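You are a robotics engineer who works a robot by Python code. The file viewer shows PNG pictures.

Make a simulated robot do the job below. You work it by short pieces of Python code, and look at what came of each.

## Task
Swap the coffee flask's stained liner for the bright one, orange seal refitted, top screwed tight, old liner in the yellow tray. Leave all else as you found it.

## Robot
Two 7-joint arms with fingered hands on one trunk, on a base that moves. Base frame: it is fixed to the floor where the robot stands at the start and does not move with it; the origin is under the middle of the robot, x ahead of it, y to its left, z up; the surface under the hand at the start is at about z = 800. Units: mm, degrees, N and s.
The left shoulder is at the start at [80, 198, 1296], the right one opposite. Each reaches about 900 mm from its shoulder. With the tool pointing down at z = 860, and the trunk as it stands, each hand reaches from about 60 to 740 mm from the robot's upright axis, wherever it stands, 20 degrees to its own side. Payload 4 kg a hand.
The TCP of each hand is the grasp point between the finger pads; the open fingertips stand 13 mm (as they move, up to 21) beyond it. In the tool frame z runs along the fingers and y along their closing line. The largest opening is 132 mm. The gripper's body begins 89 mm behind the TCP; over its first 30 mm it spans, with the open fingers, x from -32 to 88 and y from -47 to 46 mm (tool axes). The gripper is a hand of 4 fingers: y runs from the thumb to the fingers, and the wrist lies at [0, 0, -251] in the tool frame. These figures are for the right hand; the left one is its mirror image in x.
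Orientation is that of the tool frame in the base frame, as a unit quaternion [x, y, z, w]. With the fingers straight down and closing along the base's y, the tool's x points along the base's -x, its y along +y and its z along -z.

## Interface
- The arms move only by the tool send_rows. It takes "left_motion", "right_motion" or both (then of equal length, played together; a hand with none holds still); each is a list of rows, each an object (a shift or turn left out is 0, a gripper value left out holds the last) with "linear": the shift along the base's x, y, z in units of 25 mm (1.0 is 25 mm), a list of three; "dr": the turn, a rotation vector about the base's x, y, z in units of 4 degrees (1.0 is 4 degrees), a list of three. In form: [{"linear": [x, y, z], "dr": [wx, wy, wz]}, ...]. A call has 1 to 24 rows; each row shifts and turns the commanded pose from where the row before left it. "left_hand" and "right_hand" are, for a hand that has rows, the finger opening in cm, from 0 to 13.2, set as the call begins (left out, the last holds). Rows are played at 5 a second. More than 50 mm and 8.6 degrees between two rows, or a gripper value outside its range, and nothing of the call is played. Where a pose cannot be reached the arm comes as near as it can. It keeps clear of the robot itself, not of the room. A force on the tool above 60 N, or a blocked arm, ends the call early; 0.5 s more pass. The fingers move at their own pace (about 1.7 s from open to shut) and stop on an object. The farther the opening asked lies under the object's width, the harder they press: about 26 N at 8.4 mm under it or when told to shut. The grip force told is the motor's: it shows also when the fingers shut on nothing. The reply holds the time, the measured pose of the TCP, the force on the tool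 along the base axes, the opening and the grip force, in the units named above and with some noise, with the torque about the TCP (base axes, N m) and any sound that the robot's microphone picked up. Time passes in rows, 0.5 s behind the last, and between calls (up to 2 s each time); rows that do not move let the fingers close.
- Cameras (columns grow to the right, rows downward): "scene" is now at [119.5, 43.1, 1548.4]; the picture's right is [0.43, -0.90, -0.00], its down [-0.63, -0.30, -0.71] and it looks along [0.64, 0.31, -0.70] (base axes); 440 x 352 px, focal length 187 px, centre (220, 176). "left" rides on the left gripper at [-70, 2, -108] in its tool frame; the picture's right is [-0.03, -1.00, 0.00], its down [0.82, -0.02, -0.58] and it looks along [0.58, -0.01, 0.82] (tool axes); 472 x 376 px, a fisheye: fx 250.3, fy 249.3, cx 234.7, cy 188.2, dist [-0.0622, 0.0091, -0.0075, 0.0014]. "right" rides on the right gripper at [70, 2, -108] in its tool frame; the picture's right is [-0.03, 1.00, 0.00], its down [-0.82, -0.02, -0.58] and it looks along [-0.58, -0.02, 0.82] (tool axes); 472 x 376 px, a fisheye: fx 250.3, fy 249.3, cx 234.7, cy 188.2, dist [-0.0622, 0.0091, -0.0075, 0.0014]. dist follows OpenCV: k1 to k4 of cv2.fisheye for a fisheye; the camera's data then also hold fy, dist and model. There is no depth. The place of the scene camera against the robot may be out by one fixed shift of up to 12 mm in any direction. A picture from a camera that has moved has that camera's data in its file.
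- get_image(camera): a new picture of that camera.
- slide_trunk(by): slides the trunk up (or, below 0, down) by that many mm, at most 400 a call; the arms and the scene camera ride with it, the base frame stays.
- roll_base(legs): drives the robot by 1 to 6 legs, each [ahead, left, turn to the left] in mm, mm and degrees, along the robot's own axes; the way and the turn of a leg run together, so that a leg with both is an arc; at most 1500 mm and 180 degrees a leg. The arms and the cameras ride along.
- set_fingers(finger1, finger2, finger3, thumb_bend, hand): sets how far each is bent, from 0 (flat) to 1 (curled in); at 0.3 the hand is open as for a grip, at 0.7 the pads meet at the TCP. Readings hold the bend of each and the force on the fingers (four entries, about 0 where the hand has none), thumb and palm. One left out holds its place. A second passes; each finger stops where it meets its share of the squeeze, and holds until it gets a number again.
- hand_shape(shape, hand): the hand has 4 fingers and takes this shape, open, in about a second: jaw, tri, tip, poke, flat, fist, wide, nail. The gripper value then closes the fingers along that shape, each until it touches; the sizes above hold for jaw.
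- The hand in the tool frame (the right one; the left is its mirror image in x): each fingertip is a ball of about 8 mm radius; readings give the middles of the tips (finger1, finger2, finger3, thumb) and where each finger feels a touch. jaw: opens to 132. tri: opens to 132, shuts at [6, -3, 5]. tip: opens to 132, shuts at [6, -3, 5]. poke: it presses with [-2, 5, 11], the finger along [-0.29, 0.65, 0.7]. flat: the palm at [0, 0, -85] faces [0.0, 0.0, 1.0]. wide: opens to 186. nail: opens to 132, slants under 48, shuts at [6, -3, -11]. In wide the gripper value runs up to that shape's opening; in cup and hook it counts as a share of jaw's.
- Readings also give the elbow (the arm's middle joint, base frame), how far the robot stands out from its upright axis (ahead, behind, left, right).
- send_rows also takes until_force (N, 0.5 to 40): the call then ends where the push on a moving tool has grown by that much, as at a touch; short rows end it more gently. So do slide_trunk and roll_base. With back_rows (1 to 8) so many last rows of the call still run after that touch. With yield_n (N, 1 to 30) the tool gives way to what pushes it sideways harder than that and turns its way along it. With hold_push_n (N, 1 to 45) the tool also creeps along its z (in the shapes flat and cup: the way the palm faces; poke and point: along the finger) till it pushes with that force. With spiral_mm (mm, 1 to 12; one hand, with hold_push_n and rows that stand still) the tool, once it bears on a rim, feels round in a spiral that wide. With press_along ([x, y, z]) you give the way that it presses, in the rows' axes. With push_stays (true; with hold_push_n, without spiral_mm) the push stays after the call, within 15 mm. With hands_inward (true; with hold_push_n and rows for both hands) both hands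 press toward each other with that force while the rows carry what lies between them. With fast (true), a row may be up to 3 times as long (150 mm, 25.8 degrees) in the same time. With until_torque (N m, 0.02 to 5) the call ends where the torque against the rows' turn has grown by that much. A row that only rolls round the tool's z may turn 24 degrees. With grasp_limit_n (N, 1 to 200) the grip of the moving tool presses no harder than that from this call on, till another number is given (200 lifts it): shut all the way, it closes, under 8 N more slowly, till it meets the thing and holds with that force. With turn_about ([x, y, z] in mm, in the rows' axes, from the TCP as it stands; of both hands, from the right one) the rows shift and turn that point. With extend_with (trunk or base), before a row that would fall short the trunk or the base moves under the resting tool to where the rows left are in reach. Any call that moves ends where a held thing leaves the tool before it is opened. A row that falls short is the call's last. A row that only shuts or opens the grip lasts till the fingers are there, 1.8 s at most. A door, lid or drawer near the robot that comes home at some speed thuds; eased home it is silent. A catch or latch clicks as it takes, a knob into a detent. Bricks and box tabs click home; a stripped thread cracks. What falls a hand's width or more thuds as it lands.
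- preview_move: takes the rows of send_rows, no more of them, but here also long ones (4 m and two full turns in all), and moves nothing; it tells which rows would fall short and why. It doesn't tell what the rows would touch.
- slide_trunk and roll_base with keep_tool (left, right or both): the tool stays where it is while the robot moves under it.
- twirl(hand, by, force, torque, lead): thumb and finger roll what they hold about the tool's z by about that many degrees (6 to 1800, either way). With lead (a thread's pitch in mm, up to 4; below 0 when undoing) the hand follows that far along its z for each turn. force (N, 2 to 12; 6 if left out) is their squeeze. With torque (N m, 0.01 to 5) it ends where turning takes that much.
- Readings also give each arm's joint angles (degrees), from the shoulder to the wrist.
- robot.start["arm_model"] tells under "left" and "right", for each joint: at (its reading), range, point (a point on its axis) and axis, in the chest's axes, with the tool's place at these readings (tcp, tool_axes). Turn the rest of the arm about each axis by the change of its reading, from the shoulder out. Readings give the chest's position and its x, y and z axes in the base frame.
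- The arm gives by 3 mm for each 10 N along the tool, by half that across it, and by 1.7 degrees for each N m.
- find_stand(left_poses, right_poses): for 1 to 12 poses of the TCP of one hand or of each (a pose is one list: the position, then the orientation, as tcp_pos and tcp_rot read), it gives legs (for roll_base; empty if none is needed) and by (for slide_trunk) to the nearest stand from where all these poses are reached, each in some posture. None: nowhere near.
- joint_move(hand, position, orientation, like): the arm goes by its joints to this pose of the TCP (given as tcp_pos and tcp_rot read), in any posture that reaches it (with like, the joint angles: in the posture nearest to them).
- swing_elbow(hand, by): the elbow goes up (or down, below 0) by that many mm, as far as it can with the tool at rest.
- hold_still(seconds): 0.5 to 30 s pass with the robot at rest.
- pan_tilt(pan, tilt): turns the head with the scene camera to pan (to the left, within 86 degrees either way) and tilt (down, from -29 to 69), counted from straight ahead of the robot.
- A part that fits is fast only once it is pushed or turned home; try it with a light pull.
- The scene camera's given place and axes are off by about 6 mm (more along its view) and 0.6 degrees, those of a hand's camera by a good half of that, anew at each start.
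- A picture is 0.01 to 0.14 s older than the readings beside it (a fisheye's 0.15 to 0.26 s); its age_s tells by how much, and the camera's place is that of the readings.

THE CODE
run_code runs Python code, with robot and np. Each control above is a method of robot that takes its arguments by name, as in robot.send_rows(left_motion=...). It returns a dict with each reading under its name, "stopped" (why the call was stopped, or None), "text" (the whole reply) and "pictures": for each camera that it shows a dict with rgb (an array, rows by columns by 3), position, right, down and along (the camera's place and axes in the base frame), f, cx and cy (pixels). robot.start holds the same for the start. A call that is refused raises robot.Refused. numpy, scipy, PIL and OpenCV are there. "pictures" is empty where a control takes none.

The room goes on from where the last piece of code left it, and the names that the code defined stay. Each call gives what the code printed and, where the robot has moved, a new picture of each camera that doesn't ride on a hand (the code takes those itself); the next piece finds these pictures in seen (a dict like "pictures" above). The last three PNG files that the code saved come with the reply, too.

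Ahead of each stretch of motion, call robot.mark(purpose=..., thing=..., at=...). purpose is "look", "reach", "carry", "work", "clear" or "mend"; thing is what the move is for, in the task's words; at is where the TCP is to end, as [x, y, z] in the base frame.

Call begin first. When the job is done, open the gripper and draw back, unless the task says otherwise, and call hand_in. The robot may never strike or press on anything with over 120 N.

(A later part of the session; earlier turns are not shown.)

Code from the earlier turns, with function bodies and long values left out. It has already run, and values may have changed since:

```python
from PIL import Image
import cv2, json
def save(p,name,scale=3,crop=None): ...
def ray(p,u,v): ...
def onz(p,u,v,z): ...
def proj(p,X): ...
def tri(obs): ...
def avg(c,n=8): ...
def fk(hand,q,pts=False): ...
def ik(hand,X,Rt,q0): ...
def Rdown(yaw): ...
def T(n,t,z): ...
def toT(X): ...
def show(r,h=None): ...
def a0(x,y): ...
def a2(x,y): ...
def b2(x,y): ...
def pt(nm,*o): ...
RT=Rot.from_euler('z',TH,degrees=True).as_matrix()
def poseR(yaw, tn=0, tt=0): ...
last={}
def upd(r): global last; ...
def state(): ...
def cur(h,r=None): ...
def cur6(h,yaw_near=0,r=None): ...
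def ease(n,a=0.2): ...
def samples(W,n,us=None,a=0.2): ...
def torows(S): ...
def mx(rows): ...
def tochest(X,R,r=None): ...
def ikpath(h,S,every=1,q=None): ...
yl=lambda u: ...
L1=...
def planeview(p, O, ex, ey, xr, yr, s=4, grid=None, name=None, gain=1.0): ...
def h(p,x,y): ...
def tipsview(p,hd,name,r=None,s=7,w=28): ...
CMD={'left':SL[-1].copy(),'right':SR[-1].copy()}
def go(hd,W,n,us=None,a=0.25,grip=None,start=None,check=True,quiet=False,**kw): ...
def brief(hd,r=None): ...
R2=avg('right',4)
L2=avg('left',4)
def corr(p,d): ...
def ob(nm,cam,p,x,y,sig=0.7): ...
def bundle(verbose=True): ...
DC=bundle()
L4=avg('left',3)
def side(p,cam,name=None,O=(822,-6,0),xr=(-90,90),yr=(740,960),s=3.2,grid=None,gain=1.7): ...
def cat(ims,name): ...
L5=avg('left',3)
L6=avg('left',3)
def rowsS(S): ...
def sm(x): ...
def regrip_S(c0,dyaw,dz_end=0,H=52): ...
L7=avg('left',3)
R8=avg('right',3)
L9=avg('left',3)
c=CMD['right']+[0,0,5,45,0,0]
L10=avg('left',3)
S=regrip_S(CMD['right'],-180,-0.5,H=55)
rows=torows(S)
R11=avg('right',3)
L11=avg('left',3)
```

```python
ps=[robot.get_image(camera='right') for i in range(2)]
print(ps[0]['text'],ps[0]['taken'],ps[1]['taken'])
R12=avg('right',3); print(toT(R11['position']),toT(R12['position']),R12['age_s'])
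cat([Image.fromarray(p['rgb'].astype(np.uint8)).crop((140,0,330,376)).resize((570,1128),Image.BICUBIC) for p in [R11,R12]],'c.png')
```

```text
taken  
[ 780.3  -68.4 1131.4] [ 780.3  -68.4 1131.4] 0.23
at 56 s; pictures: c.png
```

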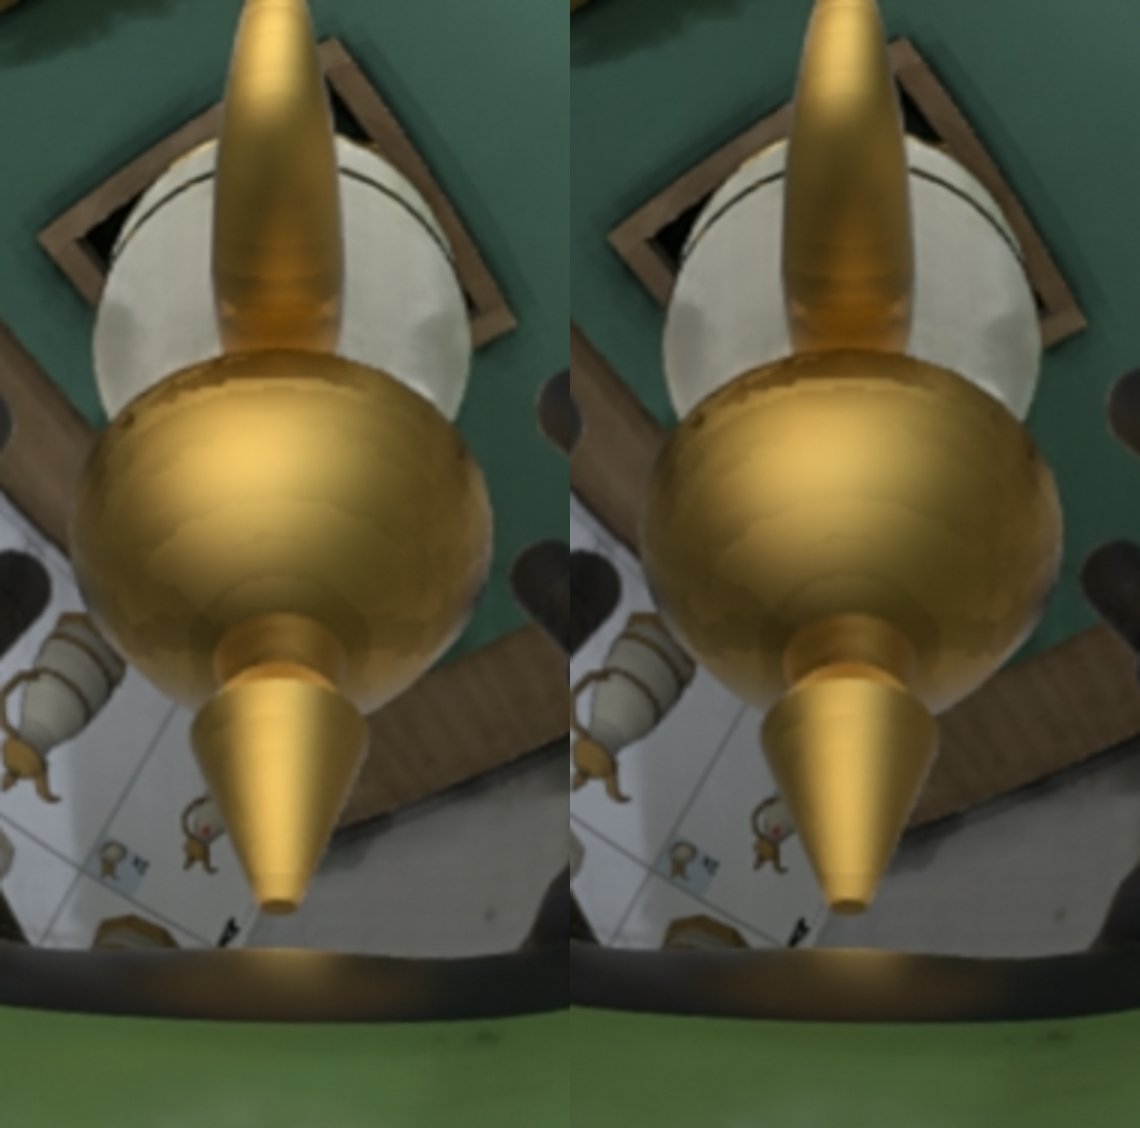

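```python
def go(hd,W,n,us=None,a=0.25,grip=None,start=None,check=True,quiet=False,tail=0,lead=0,**kw):
    s0=CMD[hd] if start is None else start
    S=samples([s0]+list(W),n,us=us,a=a); Z={'linear':[0,0,0],'dr':[0,0,0]}; rows=[Z]*lead+torows(S)+[Z]*tail
    if check:
        pv=robot.preview_move(**{hd+'_motion':rows})
        if 'fall short' in pv['text']:
            print(pv['text']); raise RuntimeError('not in reach')
    args={hd+'_motion':rows}; args.update(kw)
    if grip is not None: args[hd+'_hand']=grip
    r=upd(robot.send_rows(**args))
    CMD[hd]=S[-1].copy()
    if r['stopped']: CMD[hd]=cur6(hd,S[-1][3])
    if not quiet: brief(hd)
    return r
r=go('right',[CMD['right']+[0,0,0.3,0,0,0]],5,grip=0,check=False)
R12=avg('right',3)
robot.mark(purpose='work',thing='coffee flask top',at=T(821,-8,1029).tolist())
c=CMD['right']+[0,0,4,60,0,0]
r=go('right',[c-[0,0,2.5,15,0,0],c],9,a=0.15,us=[0,.7,1],tail=2)
L12=avg('left',3)
cat([side(L11,'left',yr=(720,960)),side(L12,'left',yr=(720,960))],'c.png')
```

```text
t 59.0 stopped None | pose [ 820.6   -9.3 1023.8   56.8    0.6    0.5] cmd [ 821.    -5.8 1024.3   57.     0.     0. ]
  F [ 0.3  1.3 -1.1] M [0.28, 0.23, -0.06] w 39.5 gf 26.1 ff [25.4, 24.4, 23.1, 0.0, 25.4, 0.0]
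  tips [[17.9, 27.6, 4.8], [-18.3, 28.9, 5.0], [-17.3, -25.4, 3.4], [19.6, -23.0, 3.6]] q [-26.6, 46.7, 11.7, 48.1, 130.1, 135.5, 5.9]
   right_touch: [[15.9, 22.6, 4.5], [-15.6, 25.9, 4.9], [-16.6, -22.0, 4.3], [15.7, -24.9, -6.2]]
   right joints allow a turn about the tool's z of: [160.0, -190.0]
t 61.4 stopped None | pose [ 821.    -7.5 1027.5  116.8   -0.     0.8] cmd [ 821.    -5.8 1028.3  117.     0.     0. ]
  F [-0.8  0.2 -9.4] M [0.03, 0.3, 0.0] w 39.4 gf 26.7 ff [26.1, 24.8, 23.7, 0.0, 25.2, 0.1]
  tips [[17.9, 27.6, 4.8], [-18.3, 28.9, 5.0], [-18.3, -25.3, 4.4], [19.6, -23.0, 3.6]] q [-26.9, 44.9, 19.0, 40.9, 131.0, 133.4, -52.4]
   left_mean force: [0.19, -0.24, 0.18]
   right_mean force: [-0.97, -0.33, -8.47]
   right_touch: [[16.1, 23.4, 4.9], [-16.3, 25.5, 4.8], [-15.9, -22.3, 3.8], [16.2, -24.0, -6.0]]
   right joints allow a turn about the tool's z of: [220.0, -130.0]
at 61 s; pictures: scene, c.png
```

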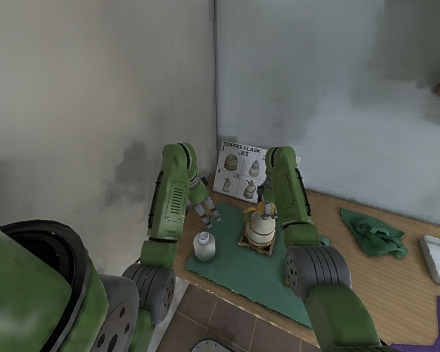

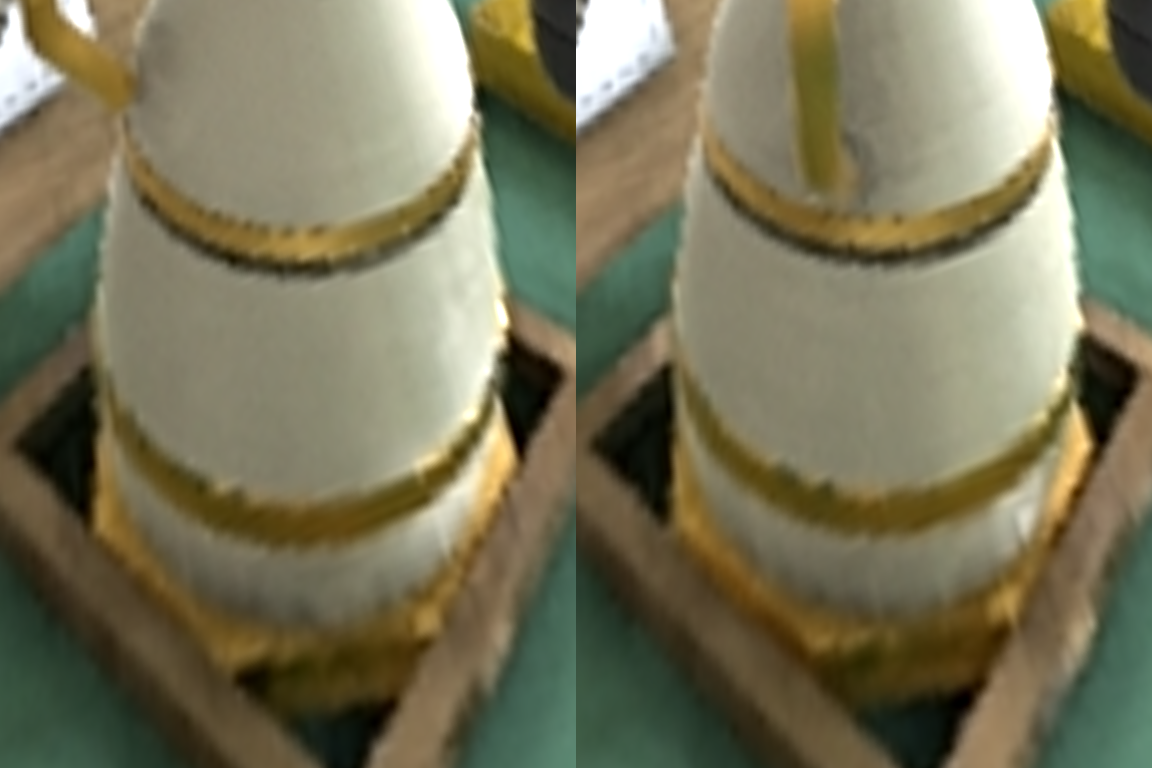

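```python
def prof(p,Rr,z0,z1,O=(822,-7)):
    p=corr(p,DC['left']); c=toT(p['position']); a0_=np.arctan2(c[1]-O[1],c[0]-O[0])
    zs=np.arange(z0,z1,.25); A=a0_+np.radians(np.arange(2,32,1.))
    Pn=np.array([[[O[0]+Rr*np.cos(a),O[1]+Rr*np.sin(a),z] for a in A] for z in zs])
    uv=proj(p,Pn.reshape(-1,3)@RT.T).astype(np.float32)
    im=cv2.remap(p['rgb'].astype(np.float32),uv[:,0].reshape(len(zs),-1),uv[:,1].reshape(len(zs),-1),cv2.INTER_LINEAR)
    return zs,im.mean(1)
def edges(p,Rr,z0,z1):
    zs,c=prof(p,Rr,z0,z1); b=c[:,2]; i=b.argmin(); lo=b[i]
    th=(b[-8:].mean()+lo)/2; j=i+np.argmax(b[i:]>th); up=np.interp(th,b[j-1:j+1],zs[j-1:j+1])
    th=(b[:8].mean()+lo)/2; j=i-np.argmax(b[:i+1][::-1]>th); dn=np.interp(th,b[j:j+2][::-1],zs[j:j+2][::-1])
    return up,dn
def gap(p):
    a=edges(p,54,912,948); b=edges(p,61,845,885); return a,b
for ang,p in [(0,L2),(100,L4),(280,L5),(332,L6),(332,L7),(462,L9),(507,L10),(507,L11),(567,L12)]:
    a,b=gap(p); print(ang,'band top %.2f rim %.2f width %.2f | low band %.2f %.2f'%(a[0],a[1],a[0]-a[1],*b))
```

```text
0 band top 929.60 rim 921.11 width 8.49 | low band 869.22 858.21
100 band top 931.21 rim 921.17 width 10.04 | low band 869.74 859.51
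280 band top 932.03 rim 921.17 width 10.86 | low band 869.73 859.12
332 band top 934.62 rim 923.67 width 10.95 | low band 871.30 860.97
332 band top 931.68 rim 920.79 width 10.89 | low band 869.18 858.36
462 band top 932.85 rim 921.16 width 11.69 | low band 869.16 857.95
507 band top 937.59 rim 925.37 width 12.22 | low band 872.69 862.85
507 band top 933.31 rim 920.93 width 12.38 | low band 869.12 858.49
567 band top 935.92 rim 923.63 width 12.29 | low band 872.12 861.78
at 61 s; pictures: none, as the robot has not moved
```

```python
def turnS(c0,dyaw,dz,n,k0,k1,a=0.12,dxy=(0,0)):
    e=ease(n,a); S=np.tile(c0,(n+1,1)); S[:,3]+=dyaw*e; S[:,2]+=dz*e; S[:,0]+=dxy[0]*e; S[:,1]+=dxy[1]*e
    k=k0+(k1-k0)*sm(e*3); y=np.radians(S[:,3]); S[1:,4]=(k*np.cos(y))[1:]; S[1:,5]=(k*np.sin(y))[1:]
    return S
Z={'linear':[0,0,0],'dr':[0,0,0]}
def play(hd,S,tail=0,grip=None,**kw):
    a={hd+'_motion':torows(S)+[Z]*tail}; a.update(kw)
    if grip is not None: a[hd+'_hand']=grip
    r=upd(robot.send_rows(**a)); CMD[hd]=S[-1].copy()
    if r['stopped']: CMD[hd]=cur6(hd,S[-1][3])
    brief(hd); return r
r=play('right',turnS(CMD['right'],75,0.3,10,0,1.0),tail=2)
L13=avg('left',3); print(gap(L13))
```

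```text
t 64.1 stopped None | pose [ 820.6   -7.6 1027.2  192.1   -0.9   -0.1] cmd [ 821.    -5.8 1028.6  192.    -1.    -0.2]
  F [ 0.5  1.  -8.3] M [0.04, 0.08, 0.0] w 39.0 gf 26.0 ff [26.1, 23.6, 23.6, 0.1, 23.0, 0.1]
  tips [[17.9, 27.6, 4.8], [-17.6, 28.0, 5.2], [-17.9, -26.3, 3.7], [19.6, -23.0, 3.6]] q [-27.4, 41.3, 29.8, 31.1, 133.1, 128.2, -124.0]
   left_mean force: [-0.14, 0.19, -0.07]
   right_mean force: [0.18, 0.39, -8.36]
   right_touch: [[16.4, 22.3, 5.1], [-15.8, 25.0, 5.2], [-15.5, -22.2, 4.2], [15.6, -22.4, -3.6]]
   right joints allow a turn about the tool's z of: [300.0, -50.0]
((np.float64(938.1685045861145), np.float64(925.1961578376016)), (np.float64(872.7037634039087), np.float64(862.6215808659953)))
at 64 s; pictures: scene
```

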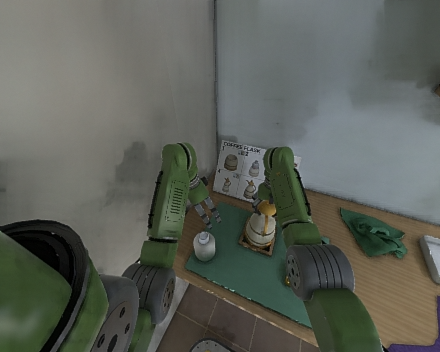

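```python
r=play('right',turnS(CMD['right'],43,-5,6,1.0,1.0),tail=0)
L14=avg('left',2); print(gap(L14))
robot.mark(purpose='reach',thing='coffee flask top',at=T(821,-8,1025).tolist())
c0=CMD['right'].copy(); S=regrip_S(c0,-180,1.8,H=55); S[:,4:]*=(1-sm((np.arange(25)-2)/5.))[:,None]
r=play('right',S,grip=9.2)
R14=avg('right',2); save(R14,'r.png',2)
```

```text
t 65.8 stopped None | pose [ 819.5   -6.  1026.6  235.    -0.8   -0.8] cmd [ 821.    -5.8 1023.6  235.    -0.6   -0.8]
  F [-2.6  2.5  1.1] M [-0.04, 0.1, -0.03] w 39.4 gf 26.0 ff [27.7, 24.1, 25.6, 0.1, 26.2, 0.0]
  tips [[17.9, 27.6, 4.8], [-17.6, 28.0, 5.2], [-17.9, -26.3, 3.7], [19.6, -23.0, 3.6]] q [-27.4, 39.8, 35.2, 25.1, 135.8, 123.7, -164.3]
   right_touch: [[15.5, 23.0, 4.8], [-15.5, 23.8, 3.4], [-15.7, -22.4, 3.8], [16.1, -23.1, -4.2]]
   right joints allow a turn about the tool's z of: [340.0, -10.0]
((np.float64(935.2095508435644), np.float64(922.5913764362684)), (np.float64(870.0386701216054), np.float64(859.5640440366597)))
t 72.5 stopped None | pose [ 818.5   -9.1 1028.8   55.     0.     0. ] cmd [ 821.    -5.8 1025.4   55.    -0.    -0. ]
  F [0.3 0.8 0.2] M [0.03, -0.01, -0.01] w 89.0 gf 0.1 ff [0.0, 0.0, 0.0, 0.0, 0.0, 0.1]
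  tips [[17.5, 54.5, 5.3], [-18.0, 54.1, 4.5], [-18.3, -54.4, 4.6], [19.0, -53.3, 4.7]] q [-27.0, 48.1, 7.5, 52.2, 127.7, 137.7, 6.5]
   right joints allow a turn about the tool's z of: [160.0, -190.0]
at 72 s; pictures: scene, r.png
```

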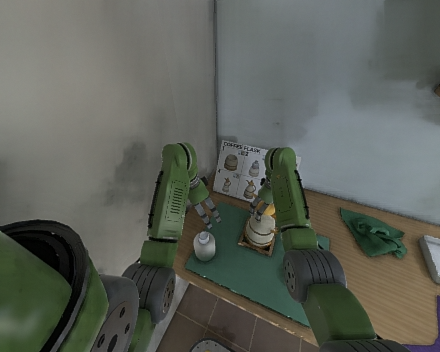

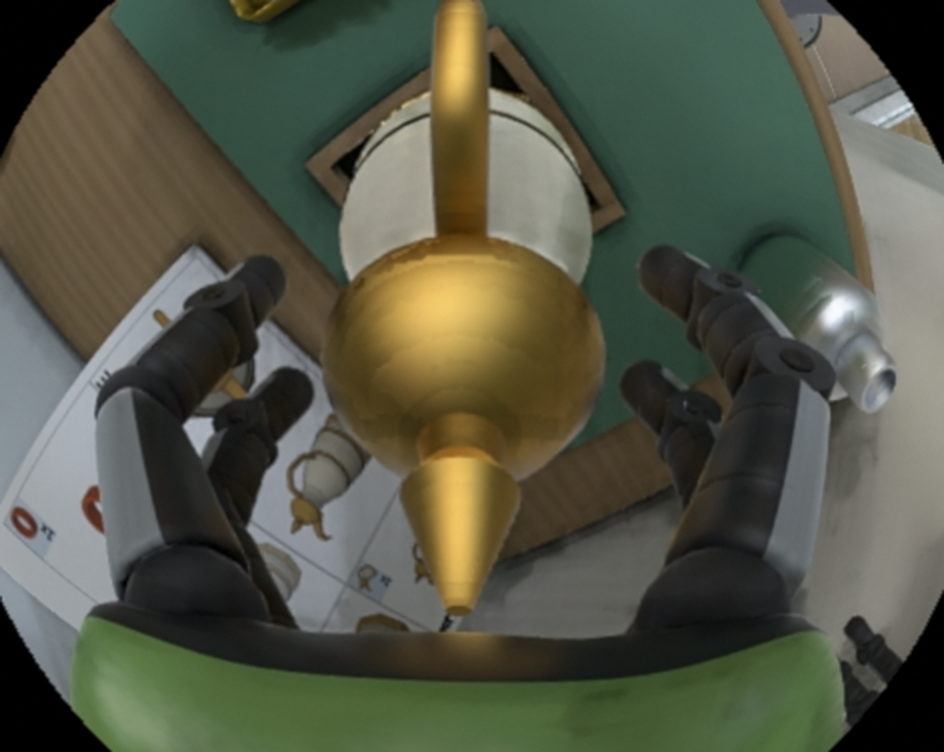

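```python
r=go('right',[CMD['right']+[0,0,0.01,0,0,0]],5,grip=0,check=False)
robot.mark(purpose='work',thing='coffee flask top',at=T(821,-8,1030).tolist())
r=play('right',turnS(CMD['right'],60,3.5,9,0,1.0),tail=2)
L15=avg('left',3); print(gap(L15))
cat([side(L11,'left',yr=(720,960)),side(L15,'left',yr=(720,960))],'c.png')
```

```text
t 75.6 stopped None | pose [ 818.    -7.8 1026.9   54.9    0.6    0.5] cmd [ 821.    -5.8 1025.4   55.     0.     0. ]
  F [0.2 1.  0.2] M [0.34, 0.25, 0.01] w 40.2 gf 25.8 ff [25.3, 25.1, 23.3, 0.0, 25.5, 0.0]
  tips [[18.4, 26.0, 4.8], [-17.7, 28.9, 5.0], [-17.6, -27.2, 4.4], [19.9, -25.2, 3.9]] q [-26.8, 48.2, 7.4, 52.2, 128.4, 137.8, 6.4]
   left_mean force: [-0.1, -0.07, 0.11]
   right_mean force: [0.11, 0.25, 0.16]
   right_touch: [[16.3, 21.9, 4.8], [-16.9, 24.1, 4.0], [-16.4, -22.8, 3.9], [15.6, -26.9, -8.5]]
   right joints allow a turn about the tool's z of: [160.0, -190.0]
t 77.9 stopped None | pose [ 820.    -7.9 1027.1  114.8   -0.3    1.3] cmd [ 821.    -5.8 1028.9  115.    -0.4    0.9]
  F [-1.  -0.3 -5.3] M [-0.02, 0.17, -0.02] w 40.0 gf 25.5 ff [25.7, 26.0, 23.4, 0.0, 25.1, 0.1]
  tips [[18.4, 26.0, 4.8], [-17.7, 28.9, 5.0], [-17.6, -27.2, 4.4], [18.7, -24.7, 3.7]] q [-26.9, 47.1, 14.0, 44.4, 129.4, 135.7, -52.0]
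   left_mean force: [-0.09, 0.15, -0.08]
   right_mean force: [-0.94, -0.17, -5.48]
   right_touch: [[16.4, 22.0, 4.8], [-16.1, 23.7, 4.7], [-16.0, -23.4, 4.3], [16.4, -26.5, -7.8]]
   right joints allow a turn about the tool's z of: [220.0, -130.0]
((np.float64(934.8500180659377), np.float64(920.5853161768889)), (np.float64(868.5877595034079), np.float64(857.8733729463447)))
at 78 s; pictures: scene, c.png
```

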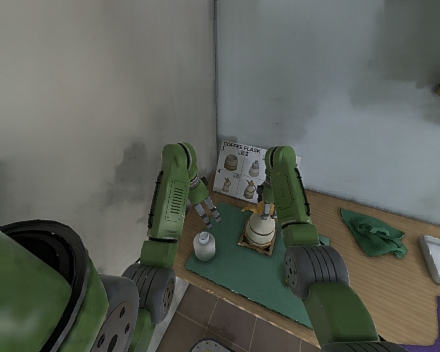

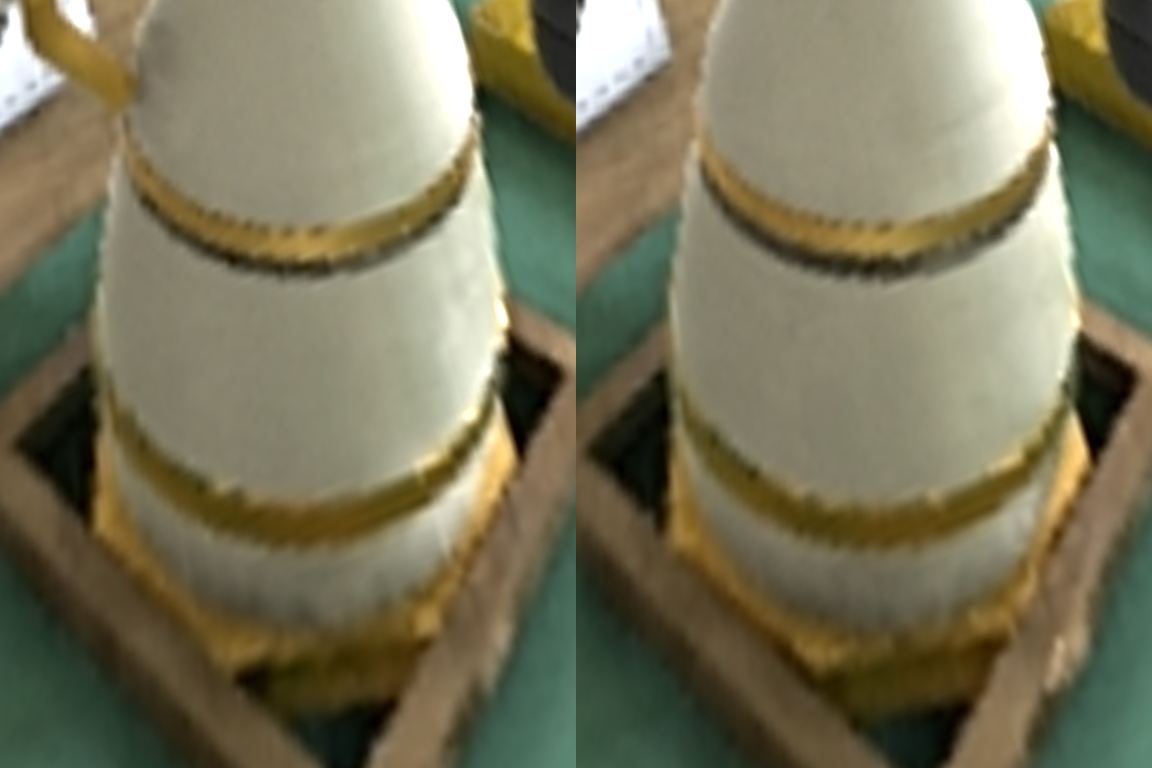

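```python
r=play('right',turnS(CMD['right'],12,6,4,1.0,1.2),tail=2)
L16=avg('left',3); print(gap(L16))
cat([side(L15,'left',yr=(720,960)),side(L16,'left',yr=(720,960))],'c.png')
```

```text
t 79.2 stopped None | pose [ 819.8   -8.  1033.   126.9   -0.6    1.6] cmd [ 821.    -5.8 1034.9  127.    -0.7    1. ]
  F [-0.9 -0.  -8.8] M [0.01, 0.15, -0.08] w 39.7 gf 25.8 ff [26.1, 25.7, 23.6, 0.0, 23.4, 0.1]
  tips [[18.4, 26.0, 4.8], [-18.1, 26.6, 4.7], [-17.6, -27.2, 4.4], [18.7, -24.7, 3.7]] q [-27.1, 47.0, 16.1, 42.3, 128.8, 136.2, -64.3]
   left_mean force: [0.1, -0.08, 0.33]
   right_mean force: [-0.15, -0.23, -9.05]
   right_touch: [[16.4, 22.8, 4.9], [-15.9, 24.3, 4.4], [-15.9, -23.1, 4.4], [17.0, -25.5, -7.3]]
   right joints allow a turn about the tool's z of: [240.0, -120.0]
((np.float64(940.5830968529186), np.float64(926.1232272349707)), (np.float64(873.4931444314846), np.float64(863.7970646880556)))
at 79 s; pictures: scene, c.png
```

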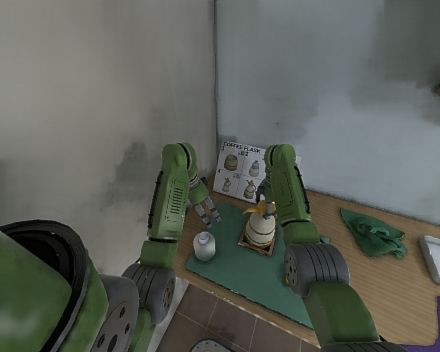

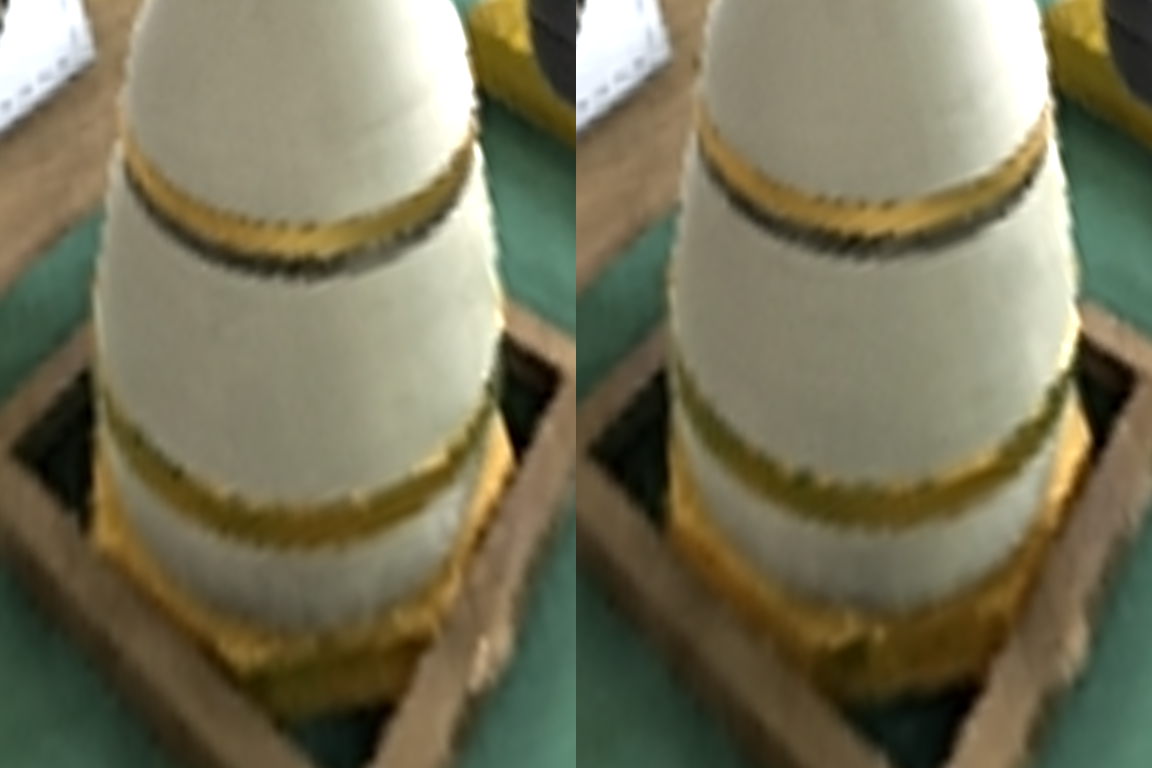

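```python
S=turnS(CMD['right'],107,0,14,1.2,1.2); S[:,2]+=-4*sm(np.arange(15)/4.)+0.8*ease(14)
r=play('right',S,tail=2)
L17=avg('left',3); print(gap(L17))
cat([side(L15,'left',yr=(720,960)),side(L17,'left',yr=(720,960))],'c.png')
```

```text
t 82.9 stopped None | pose [ 820.    -8.9 1030.   233.8   -1.1   -1.1] cmd [ 821.    -5.8 1031.7  234.    -0.7   -1. ]
  F [ 0.1 -0.7 -7.3] M [-0.17, -0.04, -0.04] w 39.7 gf 25.4 ff [27.1, 26.0, 25.0, 0.1, 24.6, 0.0]
  tips [[18.0, 25.1, 5.1], [-18.1, 26.6, 4.7], [-17.6, -27.2, 4.4], [18.7, -24.7, 3.7]] q [-27.6, 39.5, 32.7, 30.5, 133.1, 127.6, -165.3]
   left_mean force: [-0.25, 0.07, 0.08]
   right_mean force: [0.47, -0.68, -7.84]
   right_touch: [[15.5, 21.9, 3.9], [-16.2, 24.2, 4.2], [-15.9, -22.2, 4.4], [17.0, -25.4, -7.8]]
   right joints allow a turn about the tool's z of: [340.0, -10.0]
((np.float64(939.7784896930477), np.float64(924.7188270167242)), (np.float64(872.1482902967074), np.float64(861.4619457274089)))
at 83 s; pictures: scene, c.png
```

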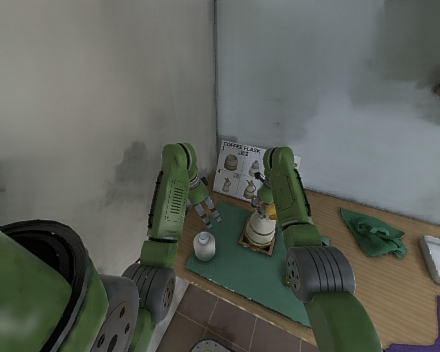

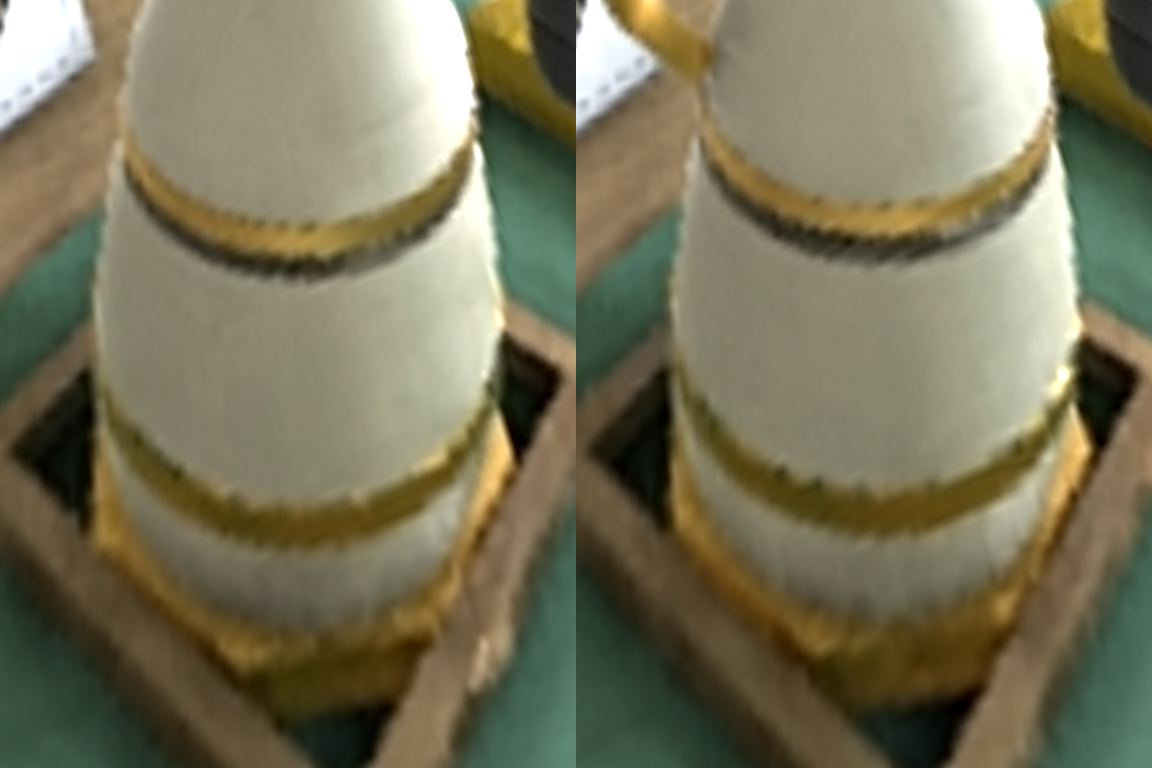

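```python
r=play('right',turnS(CMD['right'],4,-4.2,3,1.2,1.0),tail=0)
def regrip_L(c0,dyaw,dz_end=0,H=55):
    k=np.arange(25)
    z=H*sm((k-2)/4.)-(H-dz_end)*sm((k-20)/4.)
    y=np.r_[np.zeros(2),ease(20,0.22),np.ones(2)]*dyaw
    S=np.tile(c0,(25,1)); S[:,2]+=z; S[:,3]+=y; S[:,4:]*=(1-sm((k-1)/2.))[:,None]; return S
S=regrip_L(CMD['right'],-345,0.3); print(np.c_[S[:,2],S[:,3]].T,mx(torows(S)))
pv=robot.preview_move(right_motion=torows(S));print(pv['text'])
if 'fall short' not in pv['text']:
    robot.mark(purpose='reach',thing='coffee flask top',at=T(821,-8,1027).tolist())
    r=play('right',S,grip=9.2)
    R18=avg('right',2); save(R18,'r.png',2)
```

```text
t 84.1 stopped None | pose [ 820.2   -7.6 1029.8  237.9   -1.2   -0.9] cmd [ 821.    -5.8 1027.5  238.    -0.5   -0.8]
  F [ 0.9  1.2 -2.8] M [-0.19, -0.09, -0.05] w 39.7 gf 25.7 ff [27.8, 26.2, 25.2, 0.0, 25.5, 0.1]
  tips [[18.1, 25.2, 4.6], [-18.1, 26.6, 4.7], [-17.6, -27.2, 4.4], [19.0, -26.0, 3.7]] q [-27.7, 40.0, 32.5, 29.6, 133.4, 126.9, -168.7]
   right_touch: [[15.7, 22.2, 4.0], [-15.7, 24.1, 3.7], [-16.2, -23.2, 3.5], [17.2, -25.9, -8.2]]
   right joints allow a turn about the tool's z of: [350.0, -10.0]
[[1027.5 1027.5 1027.5 1036.1 1055.  1073.9 1082.5 1082.5 1082.5 1082.5
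  1082.5 1082.5 1082.5 1082.5 1082.5 1082.5 1082.5 1082.5 1082.5 1082.5
  1082.5 1074.  1055.2 1036.4 1027.8]
 [ 238.   238.   238.   232.6  222.5  207.8  188.4  168.   147.5  127.
   106.5   86.    65.5   45.    24.5    4.   -16.5  -37.   -57.4  -76.8
   -91.5 -101.6 -107.  -107.  -107. ]] (np.float64(18.90625), np.float64(20.491360691144735))
every row is in reach
right fingertips at the last pose, as now bent (base frame): [[767.0, 365.0, 1025.0], [775.0, 329.0, 1024.0], [721.0, 322.0, 1025.0], [717.0, 358.0, 1025.0]]
Traceback (most recent call last):
  File "code36", line 12, in <module>
    r=play('right',S,grip=9.2)
  File "code31", line 10, in play
    r=upd(robot.send_rows(**a)); CMD[hd]=S[-1].copy()
          ~~~~~~~~~~~~~~~^^^^^
Refused: row 4 steps farther than a row can; nothing moved
at 84 s; pictures: scene
```

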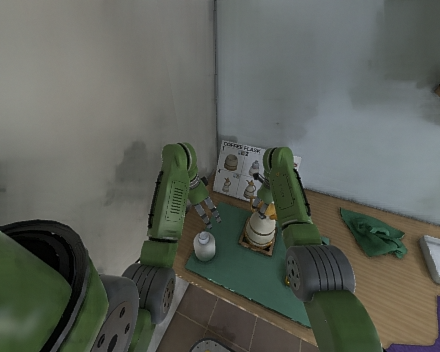

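```python
def regrip_L(c0,dyaw,dz_end=0,H=55):
    sg=np.sign(dyaw); dzs=[0,0,.27*H,.46*H,.27*H]+[0]*16+list(-(H-dz_end)*np.array([.3,.46,.24]))
    mid=np.array([.65,.9]+[1]*12+[.9,.65]); rest=abs(dyaw)-2*17.5
    dy=np.r_[0,0,3,6,8.5,mid/mid.sum()*rest,8.5,6,3]*sg
    S=np.tile(c0,(25,1)); S[:,2]+=np.r_[0,np.cumsum(dzs)]; S[:,3]+=np.r_[0,np.cumsum(dy)]; S[3:,4:]=0; return S
S=regrip_L(CMD['right'],-345,0.3); print(np.c_[S[:,2],S[:,3]].T,mx(torows(S)))
robot.mark(purpose='reach',thing='coffee flask top',at=T(821,-8,1027).tolist())
r=play('right',S,grip=9.2)
R18=avg('right',2); save(R18,'r.png',2)
```

```text
[[1027.5 1027.5 1027.5 1042.4 1067.7 1082.5 1082.5 1082.5 1082.5 1082.5
  1082.5 1082.5 1082.5 1082.5 1082.5 1082.5 1082.5 1082.5 1082.5 1082.5
  1082.5 1082.5 1066.1 1040.9 1027.8]
 [ 238.   238.   238.   235.   229.   220.5  207.2  188.7  168.1  147.6
   127.1  106.6   86.    65.5   45.    24.4    3.9  -16.6  -37.1  -57.7
   -76.2  -89.5  -98.  -104.  -107. ]] (np.float64(25.300000000000182), np.float64(20.52980132450333))
t 90.8 stopped None | pose [ 819.2   -7.7 1028.5 -106.7   -0.     0.1] cmd [ 821.    -5.8 1027.8 -107.     0.     0. ]
  F [-0.5 -1.1 -0.3] M [0.04, 0.01, 0.0] w 88.6 gf 0.1 ff [0.1, 0.0, 0.0, 0.1, 0.1, 0.0]
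  tips [[17.7, 52.4, 5.2], [-17.9, 52.9, 4.9], [-18.3, -54.4, 4.4], [19.0, -53.8, 4.0]] q [-27.1, 56.1, -9.4, 62.6, 125.6, 140.5, 166.2]
   right joints allow a turn about the tool's z of: [0.0, -340.0]
at 91 s; pictures: scene, r.png
```

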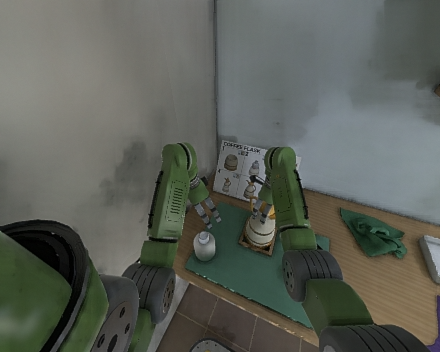

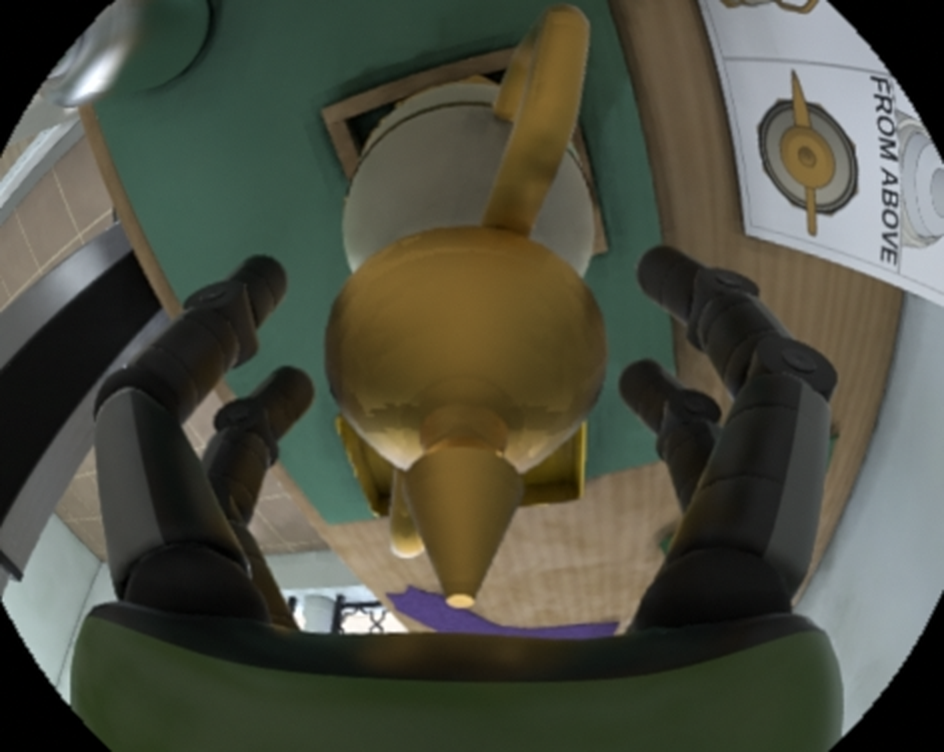

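```python
r=go('right',[CMD['right']+[0,0,0.01,0,0,0]],5,grip=0,check=False)
robot.mark(purpose='work',thing='coffee flask top',at=T(821,-8,1032).tolist())
r=play('right',turnS(CMD['right'],72,4.5,10,0,1.0),tail=2)
L19=avg('left',3); print(gap(L19))
cat([side(L17,'left',yr=(720,960)),side(L19,'left',yr=(720,960))],'c.png')
```

```text
t 93.9 stopped None | pose [ 819.    -7.2 1028.6 -107.1   -0.5   -0.3] cmd [ 821.    -5.8 1027.8 -107.     0.     0. ]
  F [-0.3 -0.6  0.5] M [-0.22, -0.3, 0.09] w 40.3 gf 26.3 ff [24.6, 24.9, 21.5, 0.1, 25.1, 0.1]
  tips [[18.4, 27.5, 5.1], [-17.8, 27.2, 5.3], [-18.4, -24.9, 3.2], [19.8, -27.5, 4.6]] q [-27.3, 55.7, -9.3, 63.0, 125.2, 140.3, 166.7]
   left_mean force: [0.04, -0.02, -0.11]
   right_mean force: [0.16, 0.08, -0.12]
   right_touch: [[16.1, 25.2, 4.9], [-15.6, 23.2, 5.1], [-15.6, -22.0, 4.4], [17.1, -26.5, -8.3]]
   right joints allow a turn about the tool's z of: [0.0, -340.0]
t 96.4 stopped None | pose [ 820.6   -9.8 1033.3  -35.1    0.5   -0.7] cmd [ 821.    -5.8 1032.3  -35.     0.8   -0.6]
  F [ 0.1 -0.4 -2.1] M [0.01, -0.03, -0.06] w 40.8 gf 25.4 ff [25.5, 26.1, 23.0, 0.0, 25.8, 0.0]
  tips [[18.4, 27.5, 5.1], [-17.8, 27.2, 5.3], [-17.6, -23.8, 3.5], [18.7, -25.9, 4.3]] q [-26.8, 53.2, -4.8, 61.9, 125.7, 140.8, 94.2]
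   left_mean force: [-0.08, 0.01, 0.43]
   right_mean force: [0.02, 0.27, -1.77]
   right_touch: [[16.1, 25.8, 6.0], [-15.9, 22.8, 4.3], [-15.7, -20.1, 4.1], [17.1, -24.7, -4.4]]
   right joints allow a turn about the tool's z of: [70.0, -270.0]
((np.float64(941.117969469994), np.float64(921.0784477292755)), (np.float64(868.6320978069093), np.float64(857.4821482641171)))
at 96 s; pictures: scene, c.png
```

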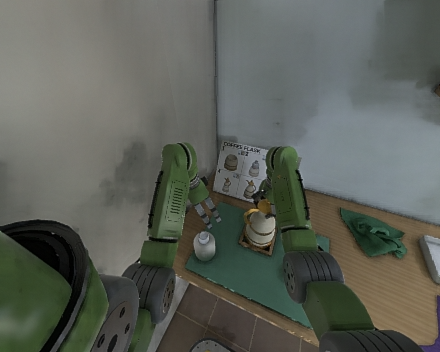

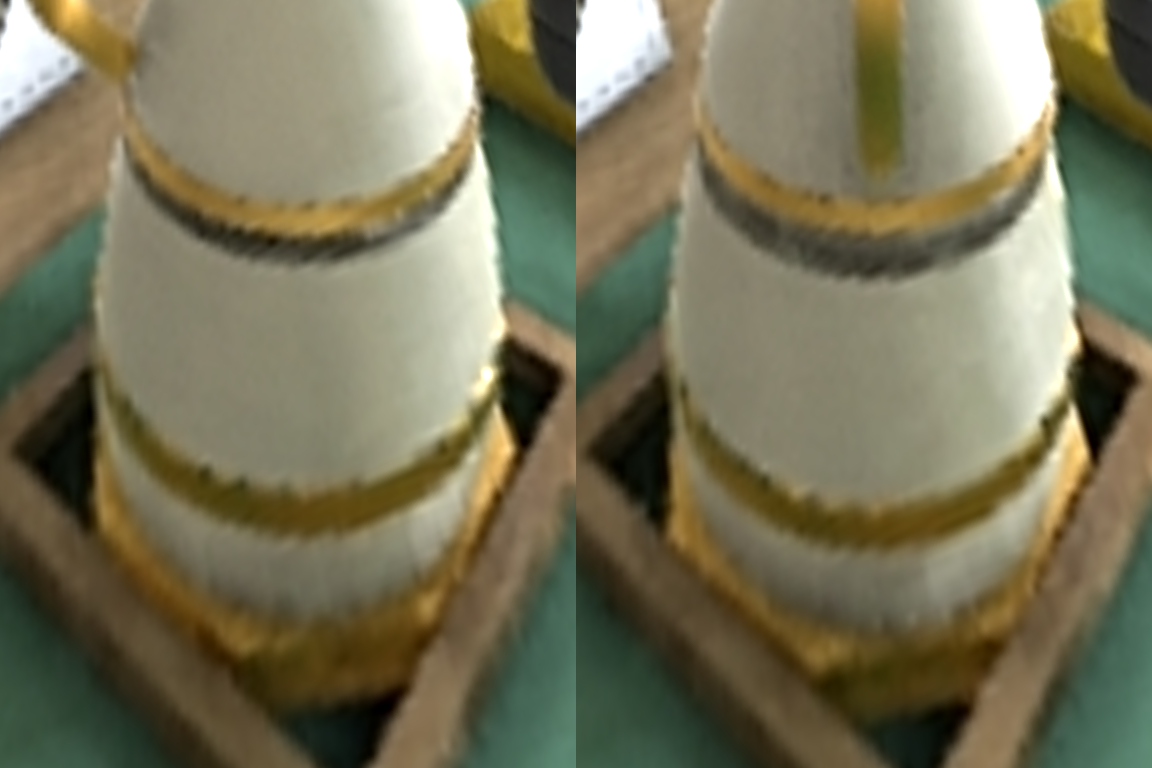

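```python
FREE=CMD['right'].copy(); FREEm=cur6('right',-35); R19=avg('right',3)
robot.mark(purpose='carry',thing='coffee flask top',at=T(821,-8,1128).tolist())
r=go('right',[CMD['right']+[0,0,96,0,0,0]],9,a=0.45,tail=1)
L20=avg('left',4); R20=avg('right',3)
save(L20,'l.png',2.5)
side(L20,'left',name='c.png',yr=(860,1120),xr=(-110,110),s=4,grid=20,gain=1.5)
```

```text
t 98.9 stopped None | pose [ 819.8   -7.9 1129.1  -35.2    0.5   -0.7] cmd [ 821.    -5.8 1128.3  -35.     0.8   -0.6]
  F [-0.2  0.3 -1.7] M [0.0, -0.02, 0.0] w 40.5 gf 26.4 ff [25.2, 25.8, 24.2, 0.1, 25.3, 0.0]
  tips [[18.4, 27.5, 5.1], [-17.8, 27.2, 5.3], [-17.6, -23.8, 3.5], [18.7, -25.9, 4.3]] q [-26.9, 50.4, 18.3, 50.8, 104.7, 165.4, 73.3]
   right_touch: [[15.8, 24.9, 5.2], [-16.2, 23.8, 4.8], [-16.1, -21.3, 3.8], [15.9, -24.9, -4.9]]
   right joints allow a turn about the tool's z of: [90.0, -270.0]
at 99 s; pictures: scene, l.png, c.png
```

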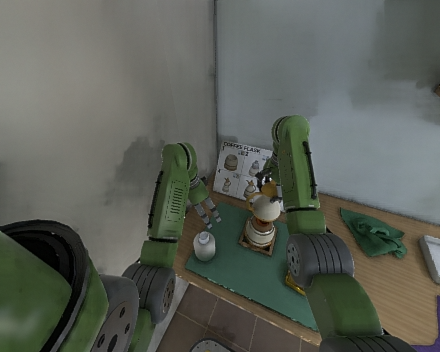

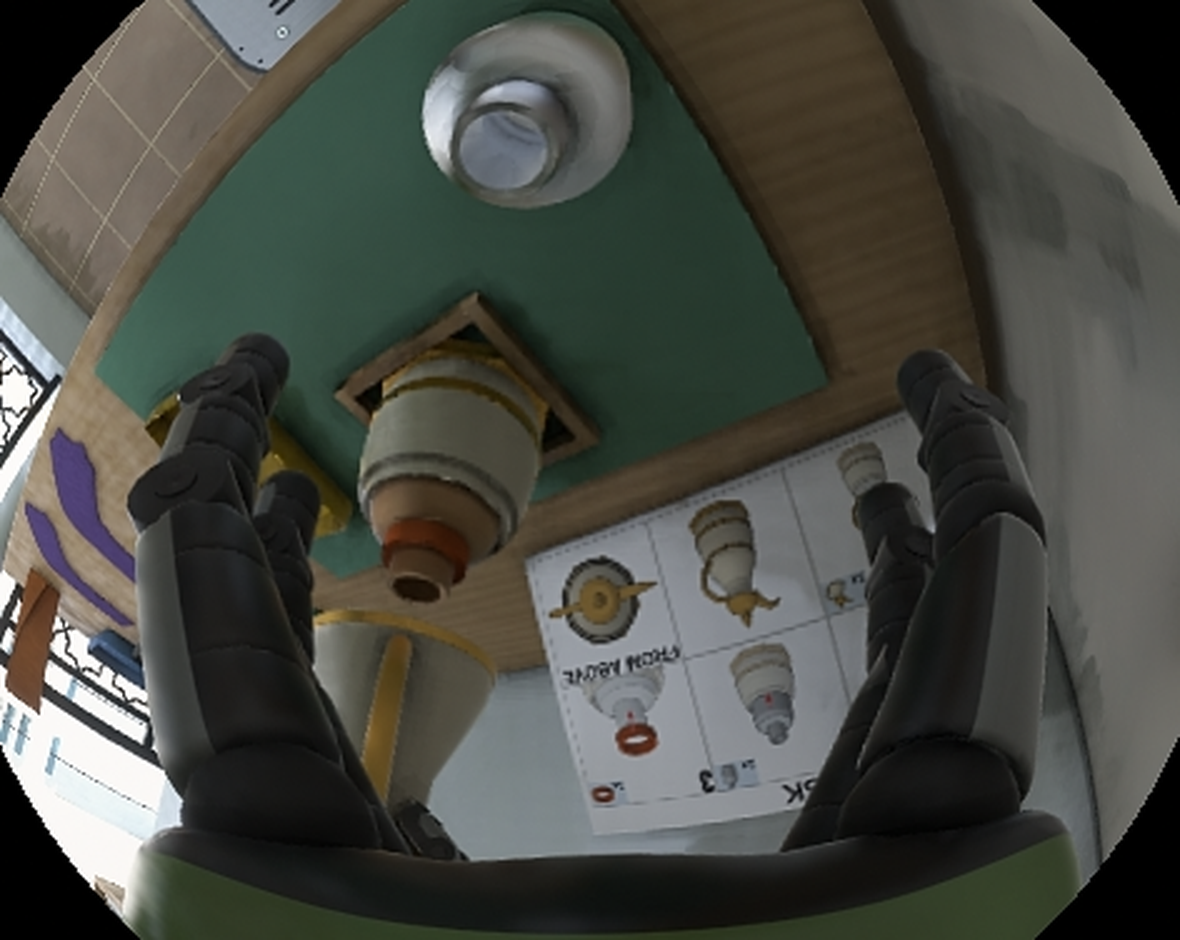

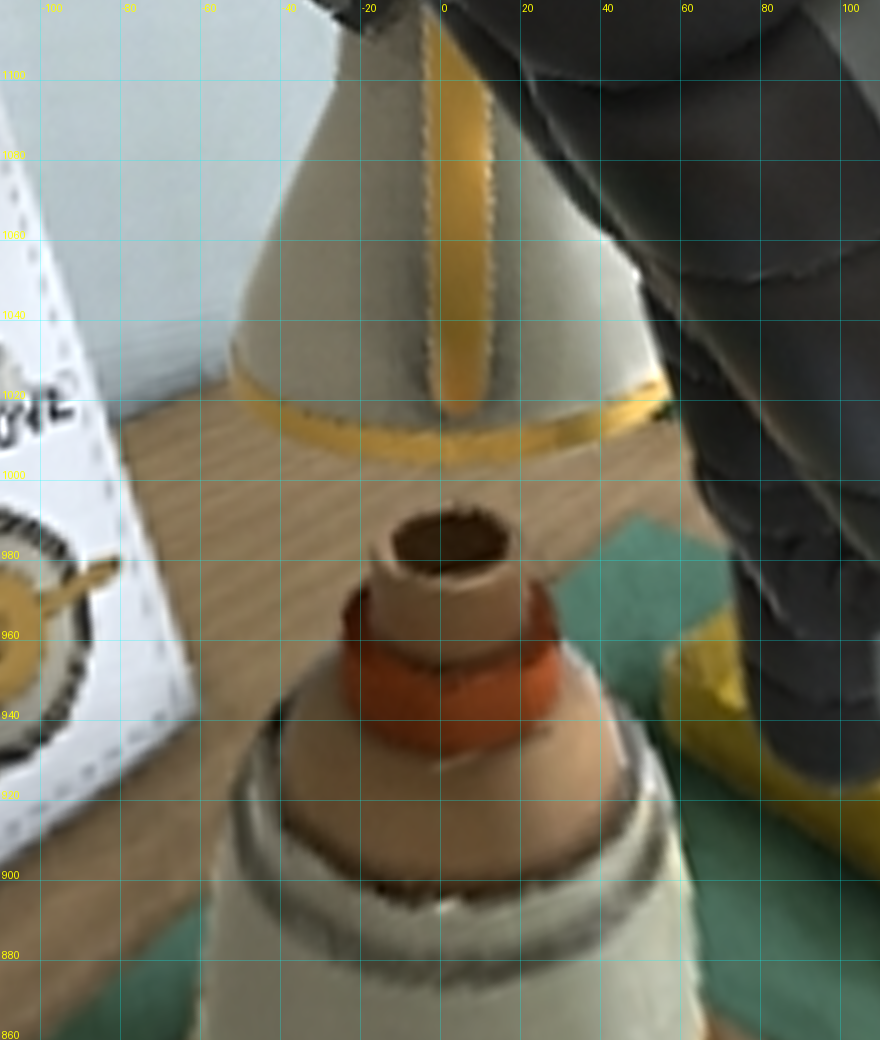

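```python
def both(WL,WR,n,usL=None,usR=None,aL=0.25,aR=0.25,tail=0,**kw):
    SL=samples([CMD['left']]+WL,n,us=usL,a=aL); SR=samples([CMD['right']]+WR,n,us=usR,a=aR)
    rl,rr=torows(SL)+[Z]*tail,torows(SR)+[Z]*tail; print(mx(rl),mx(rr),'min dist',np.linalg.norm((SL-SR)[:,:2],axis=1).min())
    pv=robot.preview_move(left_motion=rl,right_motion=rr)
    if 'fall short' in pv['text']: print(pv['text']); raise RuntimeError('not in reach')
    r=upd(robot.send_rows(left_motion=rl,right_motion=rr,**kw)); CMD['left']=SL[-1].copy(); CMD['right']=SR[-1].copy()
    if r['stopped']:
        for hd in CMD: CMD[hd]=cur6(hd,CMD[hd][3])
    brief('left');brief('right'); return r
def tiltk(yaw,k=1.0): return [k*np.cos(np.radians(yaw)),k*np.sin(np.radians(yaw))]
robot.mark(purpose='reach',thing='orange seal',at=T(821,-7,1030).tolist())
r=both([[745,135,1068,-209,-6,-5],[820,-6,1030,-200,0,0]],[[812,-180,1124,-47,*tiltk(-47)],[735,-500,1090,-70,*tiltk(-70)]],18,usL=[0,.5,1],usR=[0,.35,1],tail=2,left_hand=7.8)
L21=avg('left',4); save(L21,'l.png',2.5)
```

```text
(np.float64(24.04176124680552), np.float64(1.7094767901999706)) (np.float64(35.05120986824275), np.float64(2.415170091637098)) min dist 243.05892289730906
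t 104.2 stopped None | pose [ 819.3   -6.5 1030.3 -200.1   -0.1    0. ] cmd [ 820.   -6. 1030. -200.    0.    0.]
  F [ 0.3 -0.3 -0.6] M [-0.02, 0.02, -0.01] w 77.5 gf 0.2 ff [0.1, 0.1, 0.1, 0.0, 0.0, 0.0]
  tips [[-18.3, 47.0, 5.1], [18.1, 47.4, 4.5], [17.8, -47.0, 4.6], [-18.6, -47.4, 4.8]] q [-13.3, 22.3, 46.1, 39.2, 128.1, 137.2, 34.6]
   left_mean force: [0.06, 0.13, -0.06]
   right_mean force: [-0.18, 0.08, -1.86]
   right_touch: [[16.4, 23.4, 4.5], [-16.5, 23.6, 3.6], [-15.6, -20.6, 4.1], [15.8, -25.1, -4.0]]
   left joints allow a turn about the tool's z of: [220.0, -150.0]
   right joints allow a turn about the tool's z of: [110.0, -250.0]
t 104.2 stopped None | pose [ 735.  -502.5 1091.   -70.     0.5   -0.9] cmd [ 735.  -500.  1090.   -70.     0.3   -0.9]
  F [ 0.1 -0.2 -1.7] M [-0.02, 0.01, -0.01] w 40.5 gf 25.9 ff [26.7, 27.1, 26.7, 0.0, 26.0, 0.0]
  tips [[18.4, 27.5, 5.1], [-17.8, 27.2, 5.3], [-17.5, -24.7, 3.5], [18.7, -25.9, 4.3]] q [26.7, 19.0, 55.0, 42.7, 113.4, 156.7, 62.9]
   left_mean force: [0.06, 0.13, -0.06]
   right_mean force: [-0.18, 0.08, -1.86]
   right_touch: [[16.4, 23.4, 4.5], [-16.5, 23.6, 3.6], [-15.6, -20.6, 4.1], [15.8, -25.1, -4.0]]
   left joints allow a turn about the tool's z of: [220.0, -150.0]
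   right joints allow a turn about the tool's z of: [110.0, -250.0]
at 104 s; pictures: scene, l.png
```

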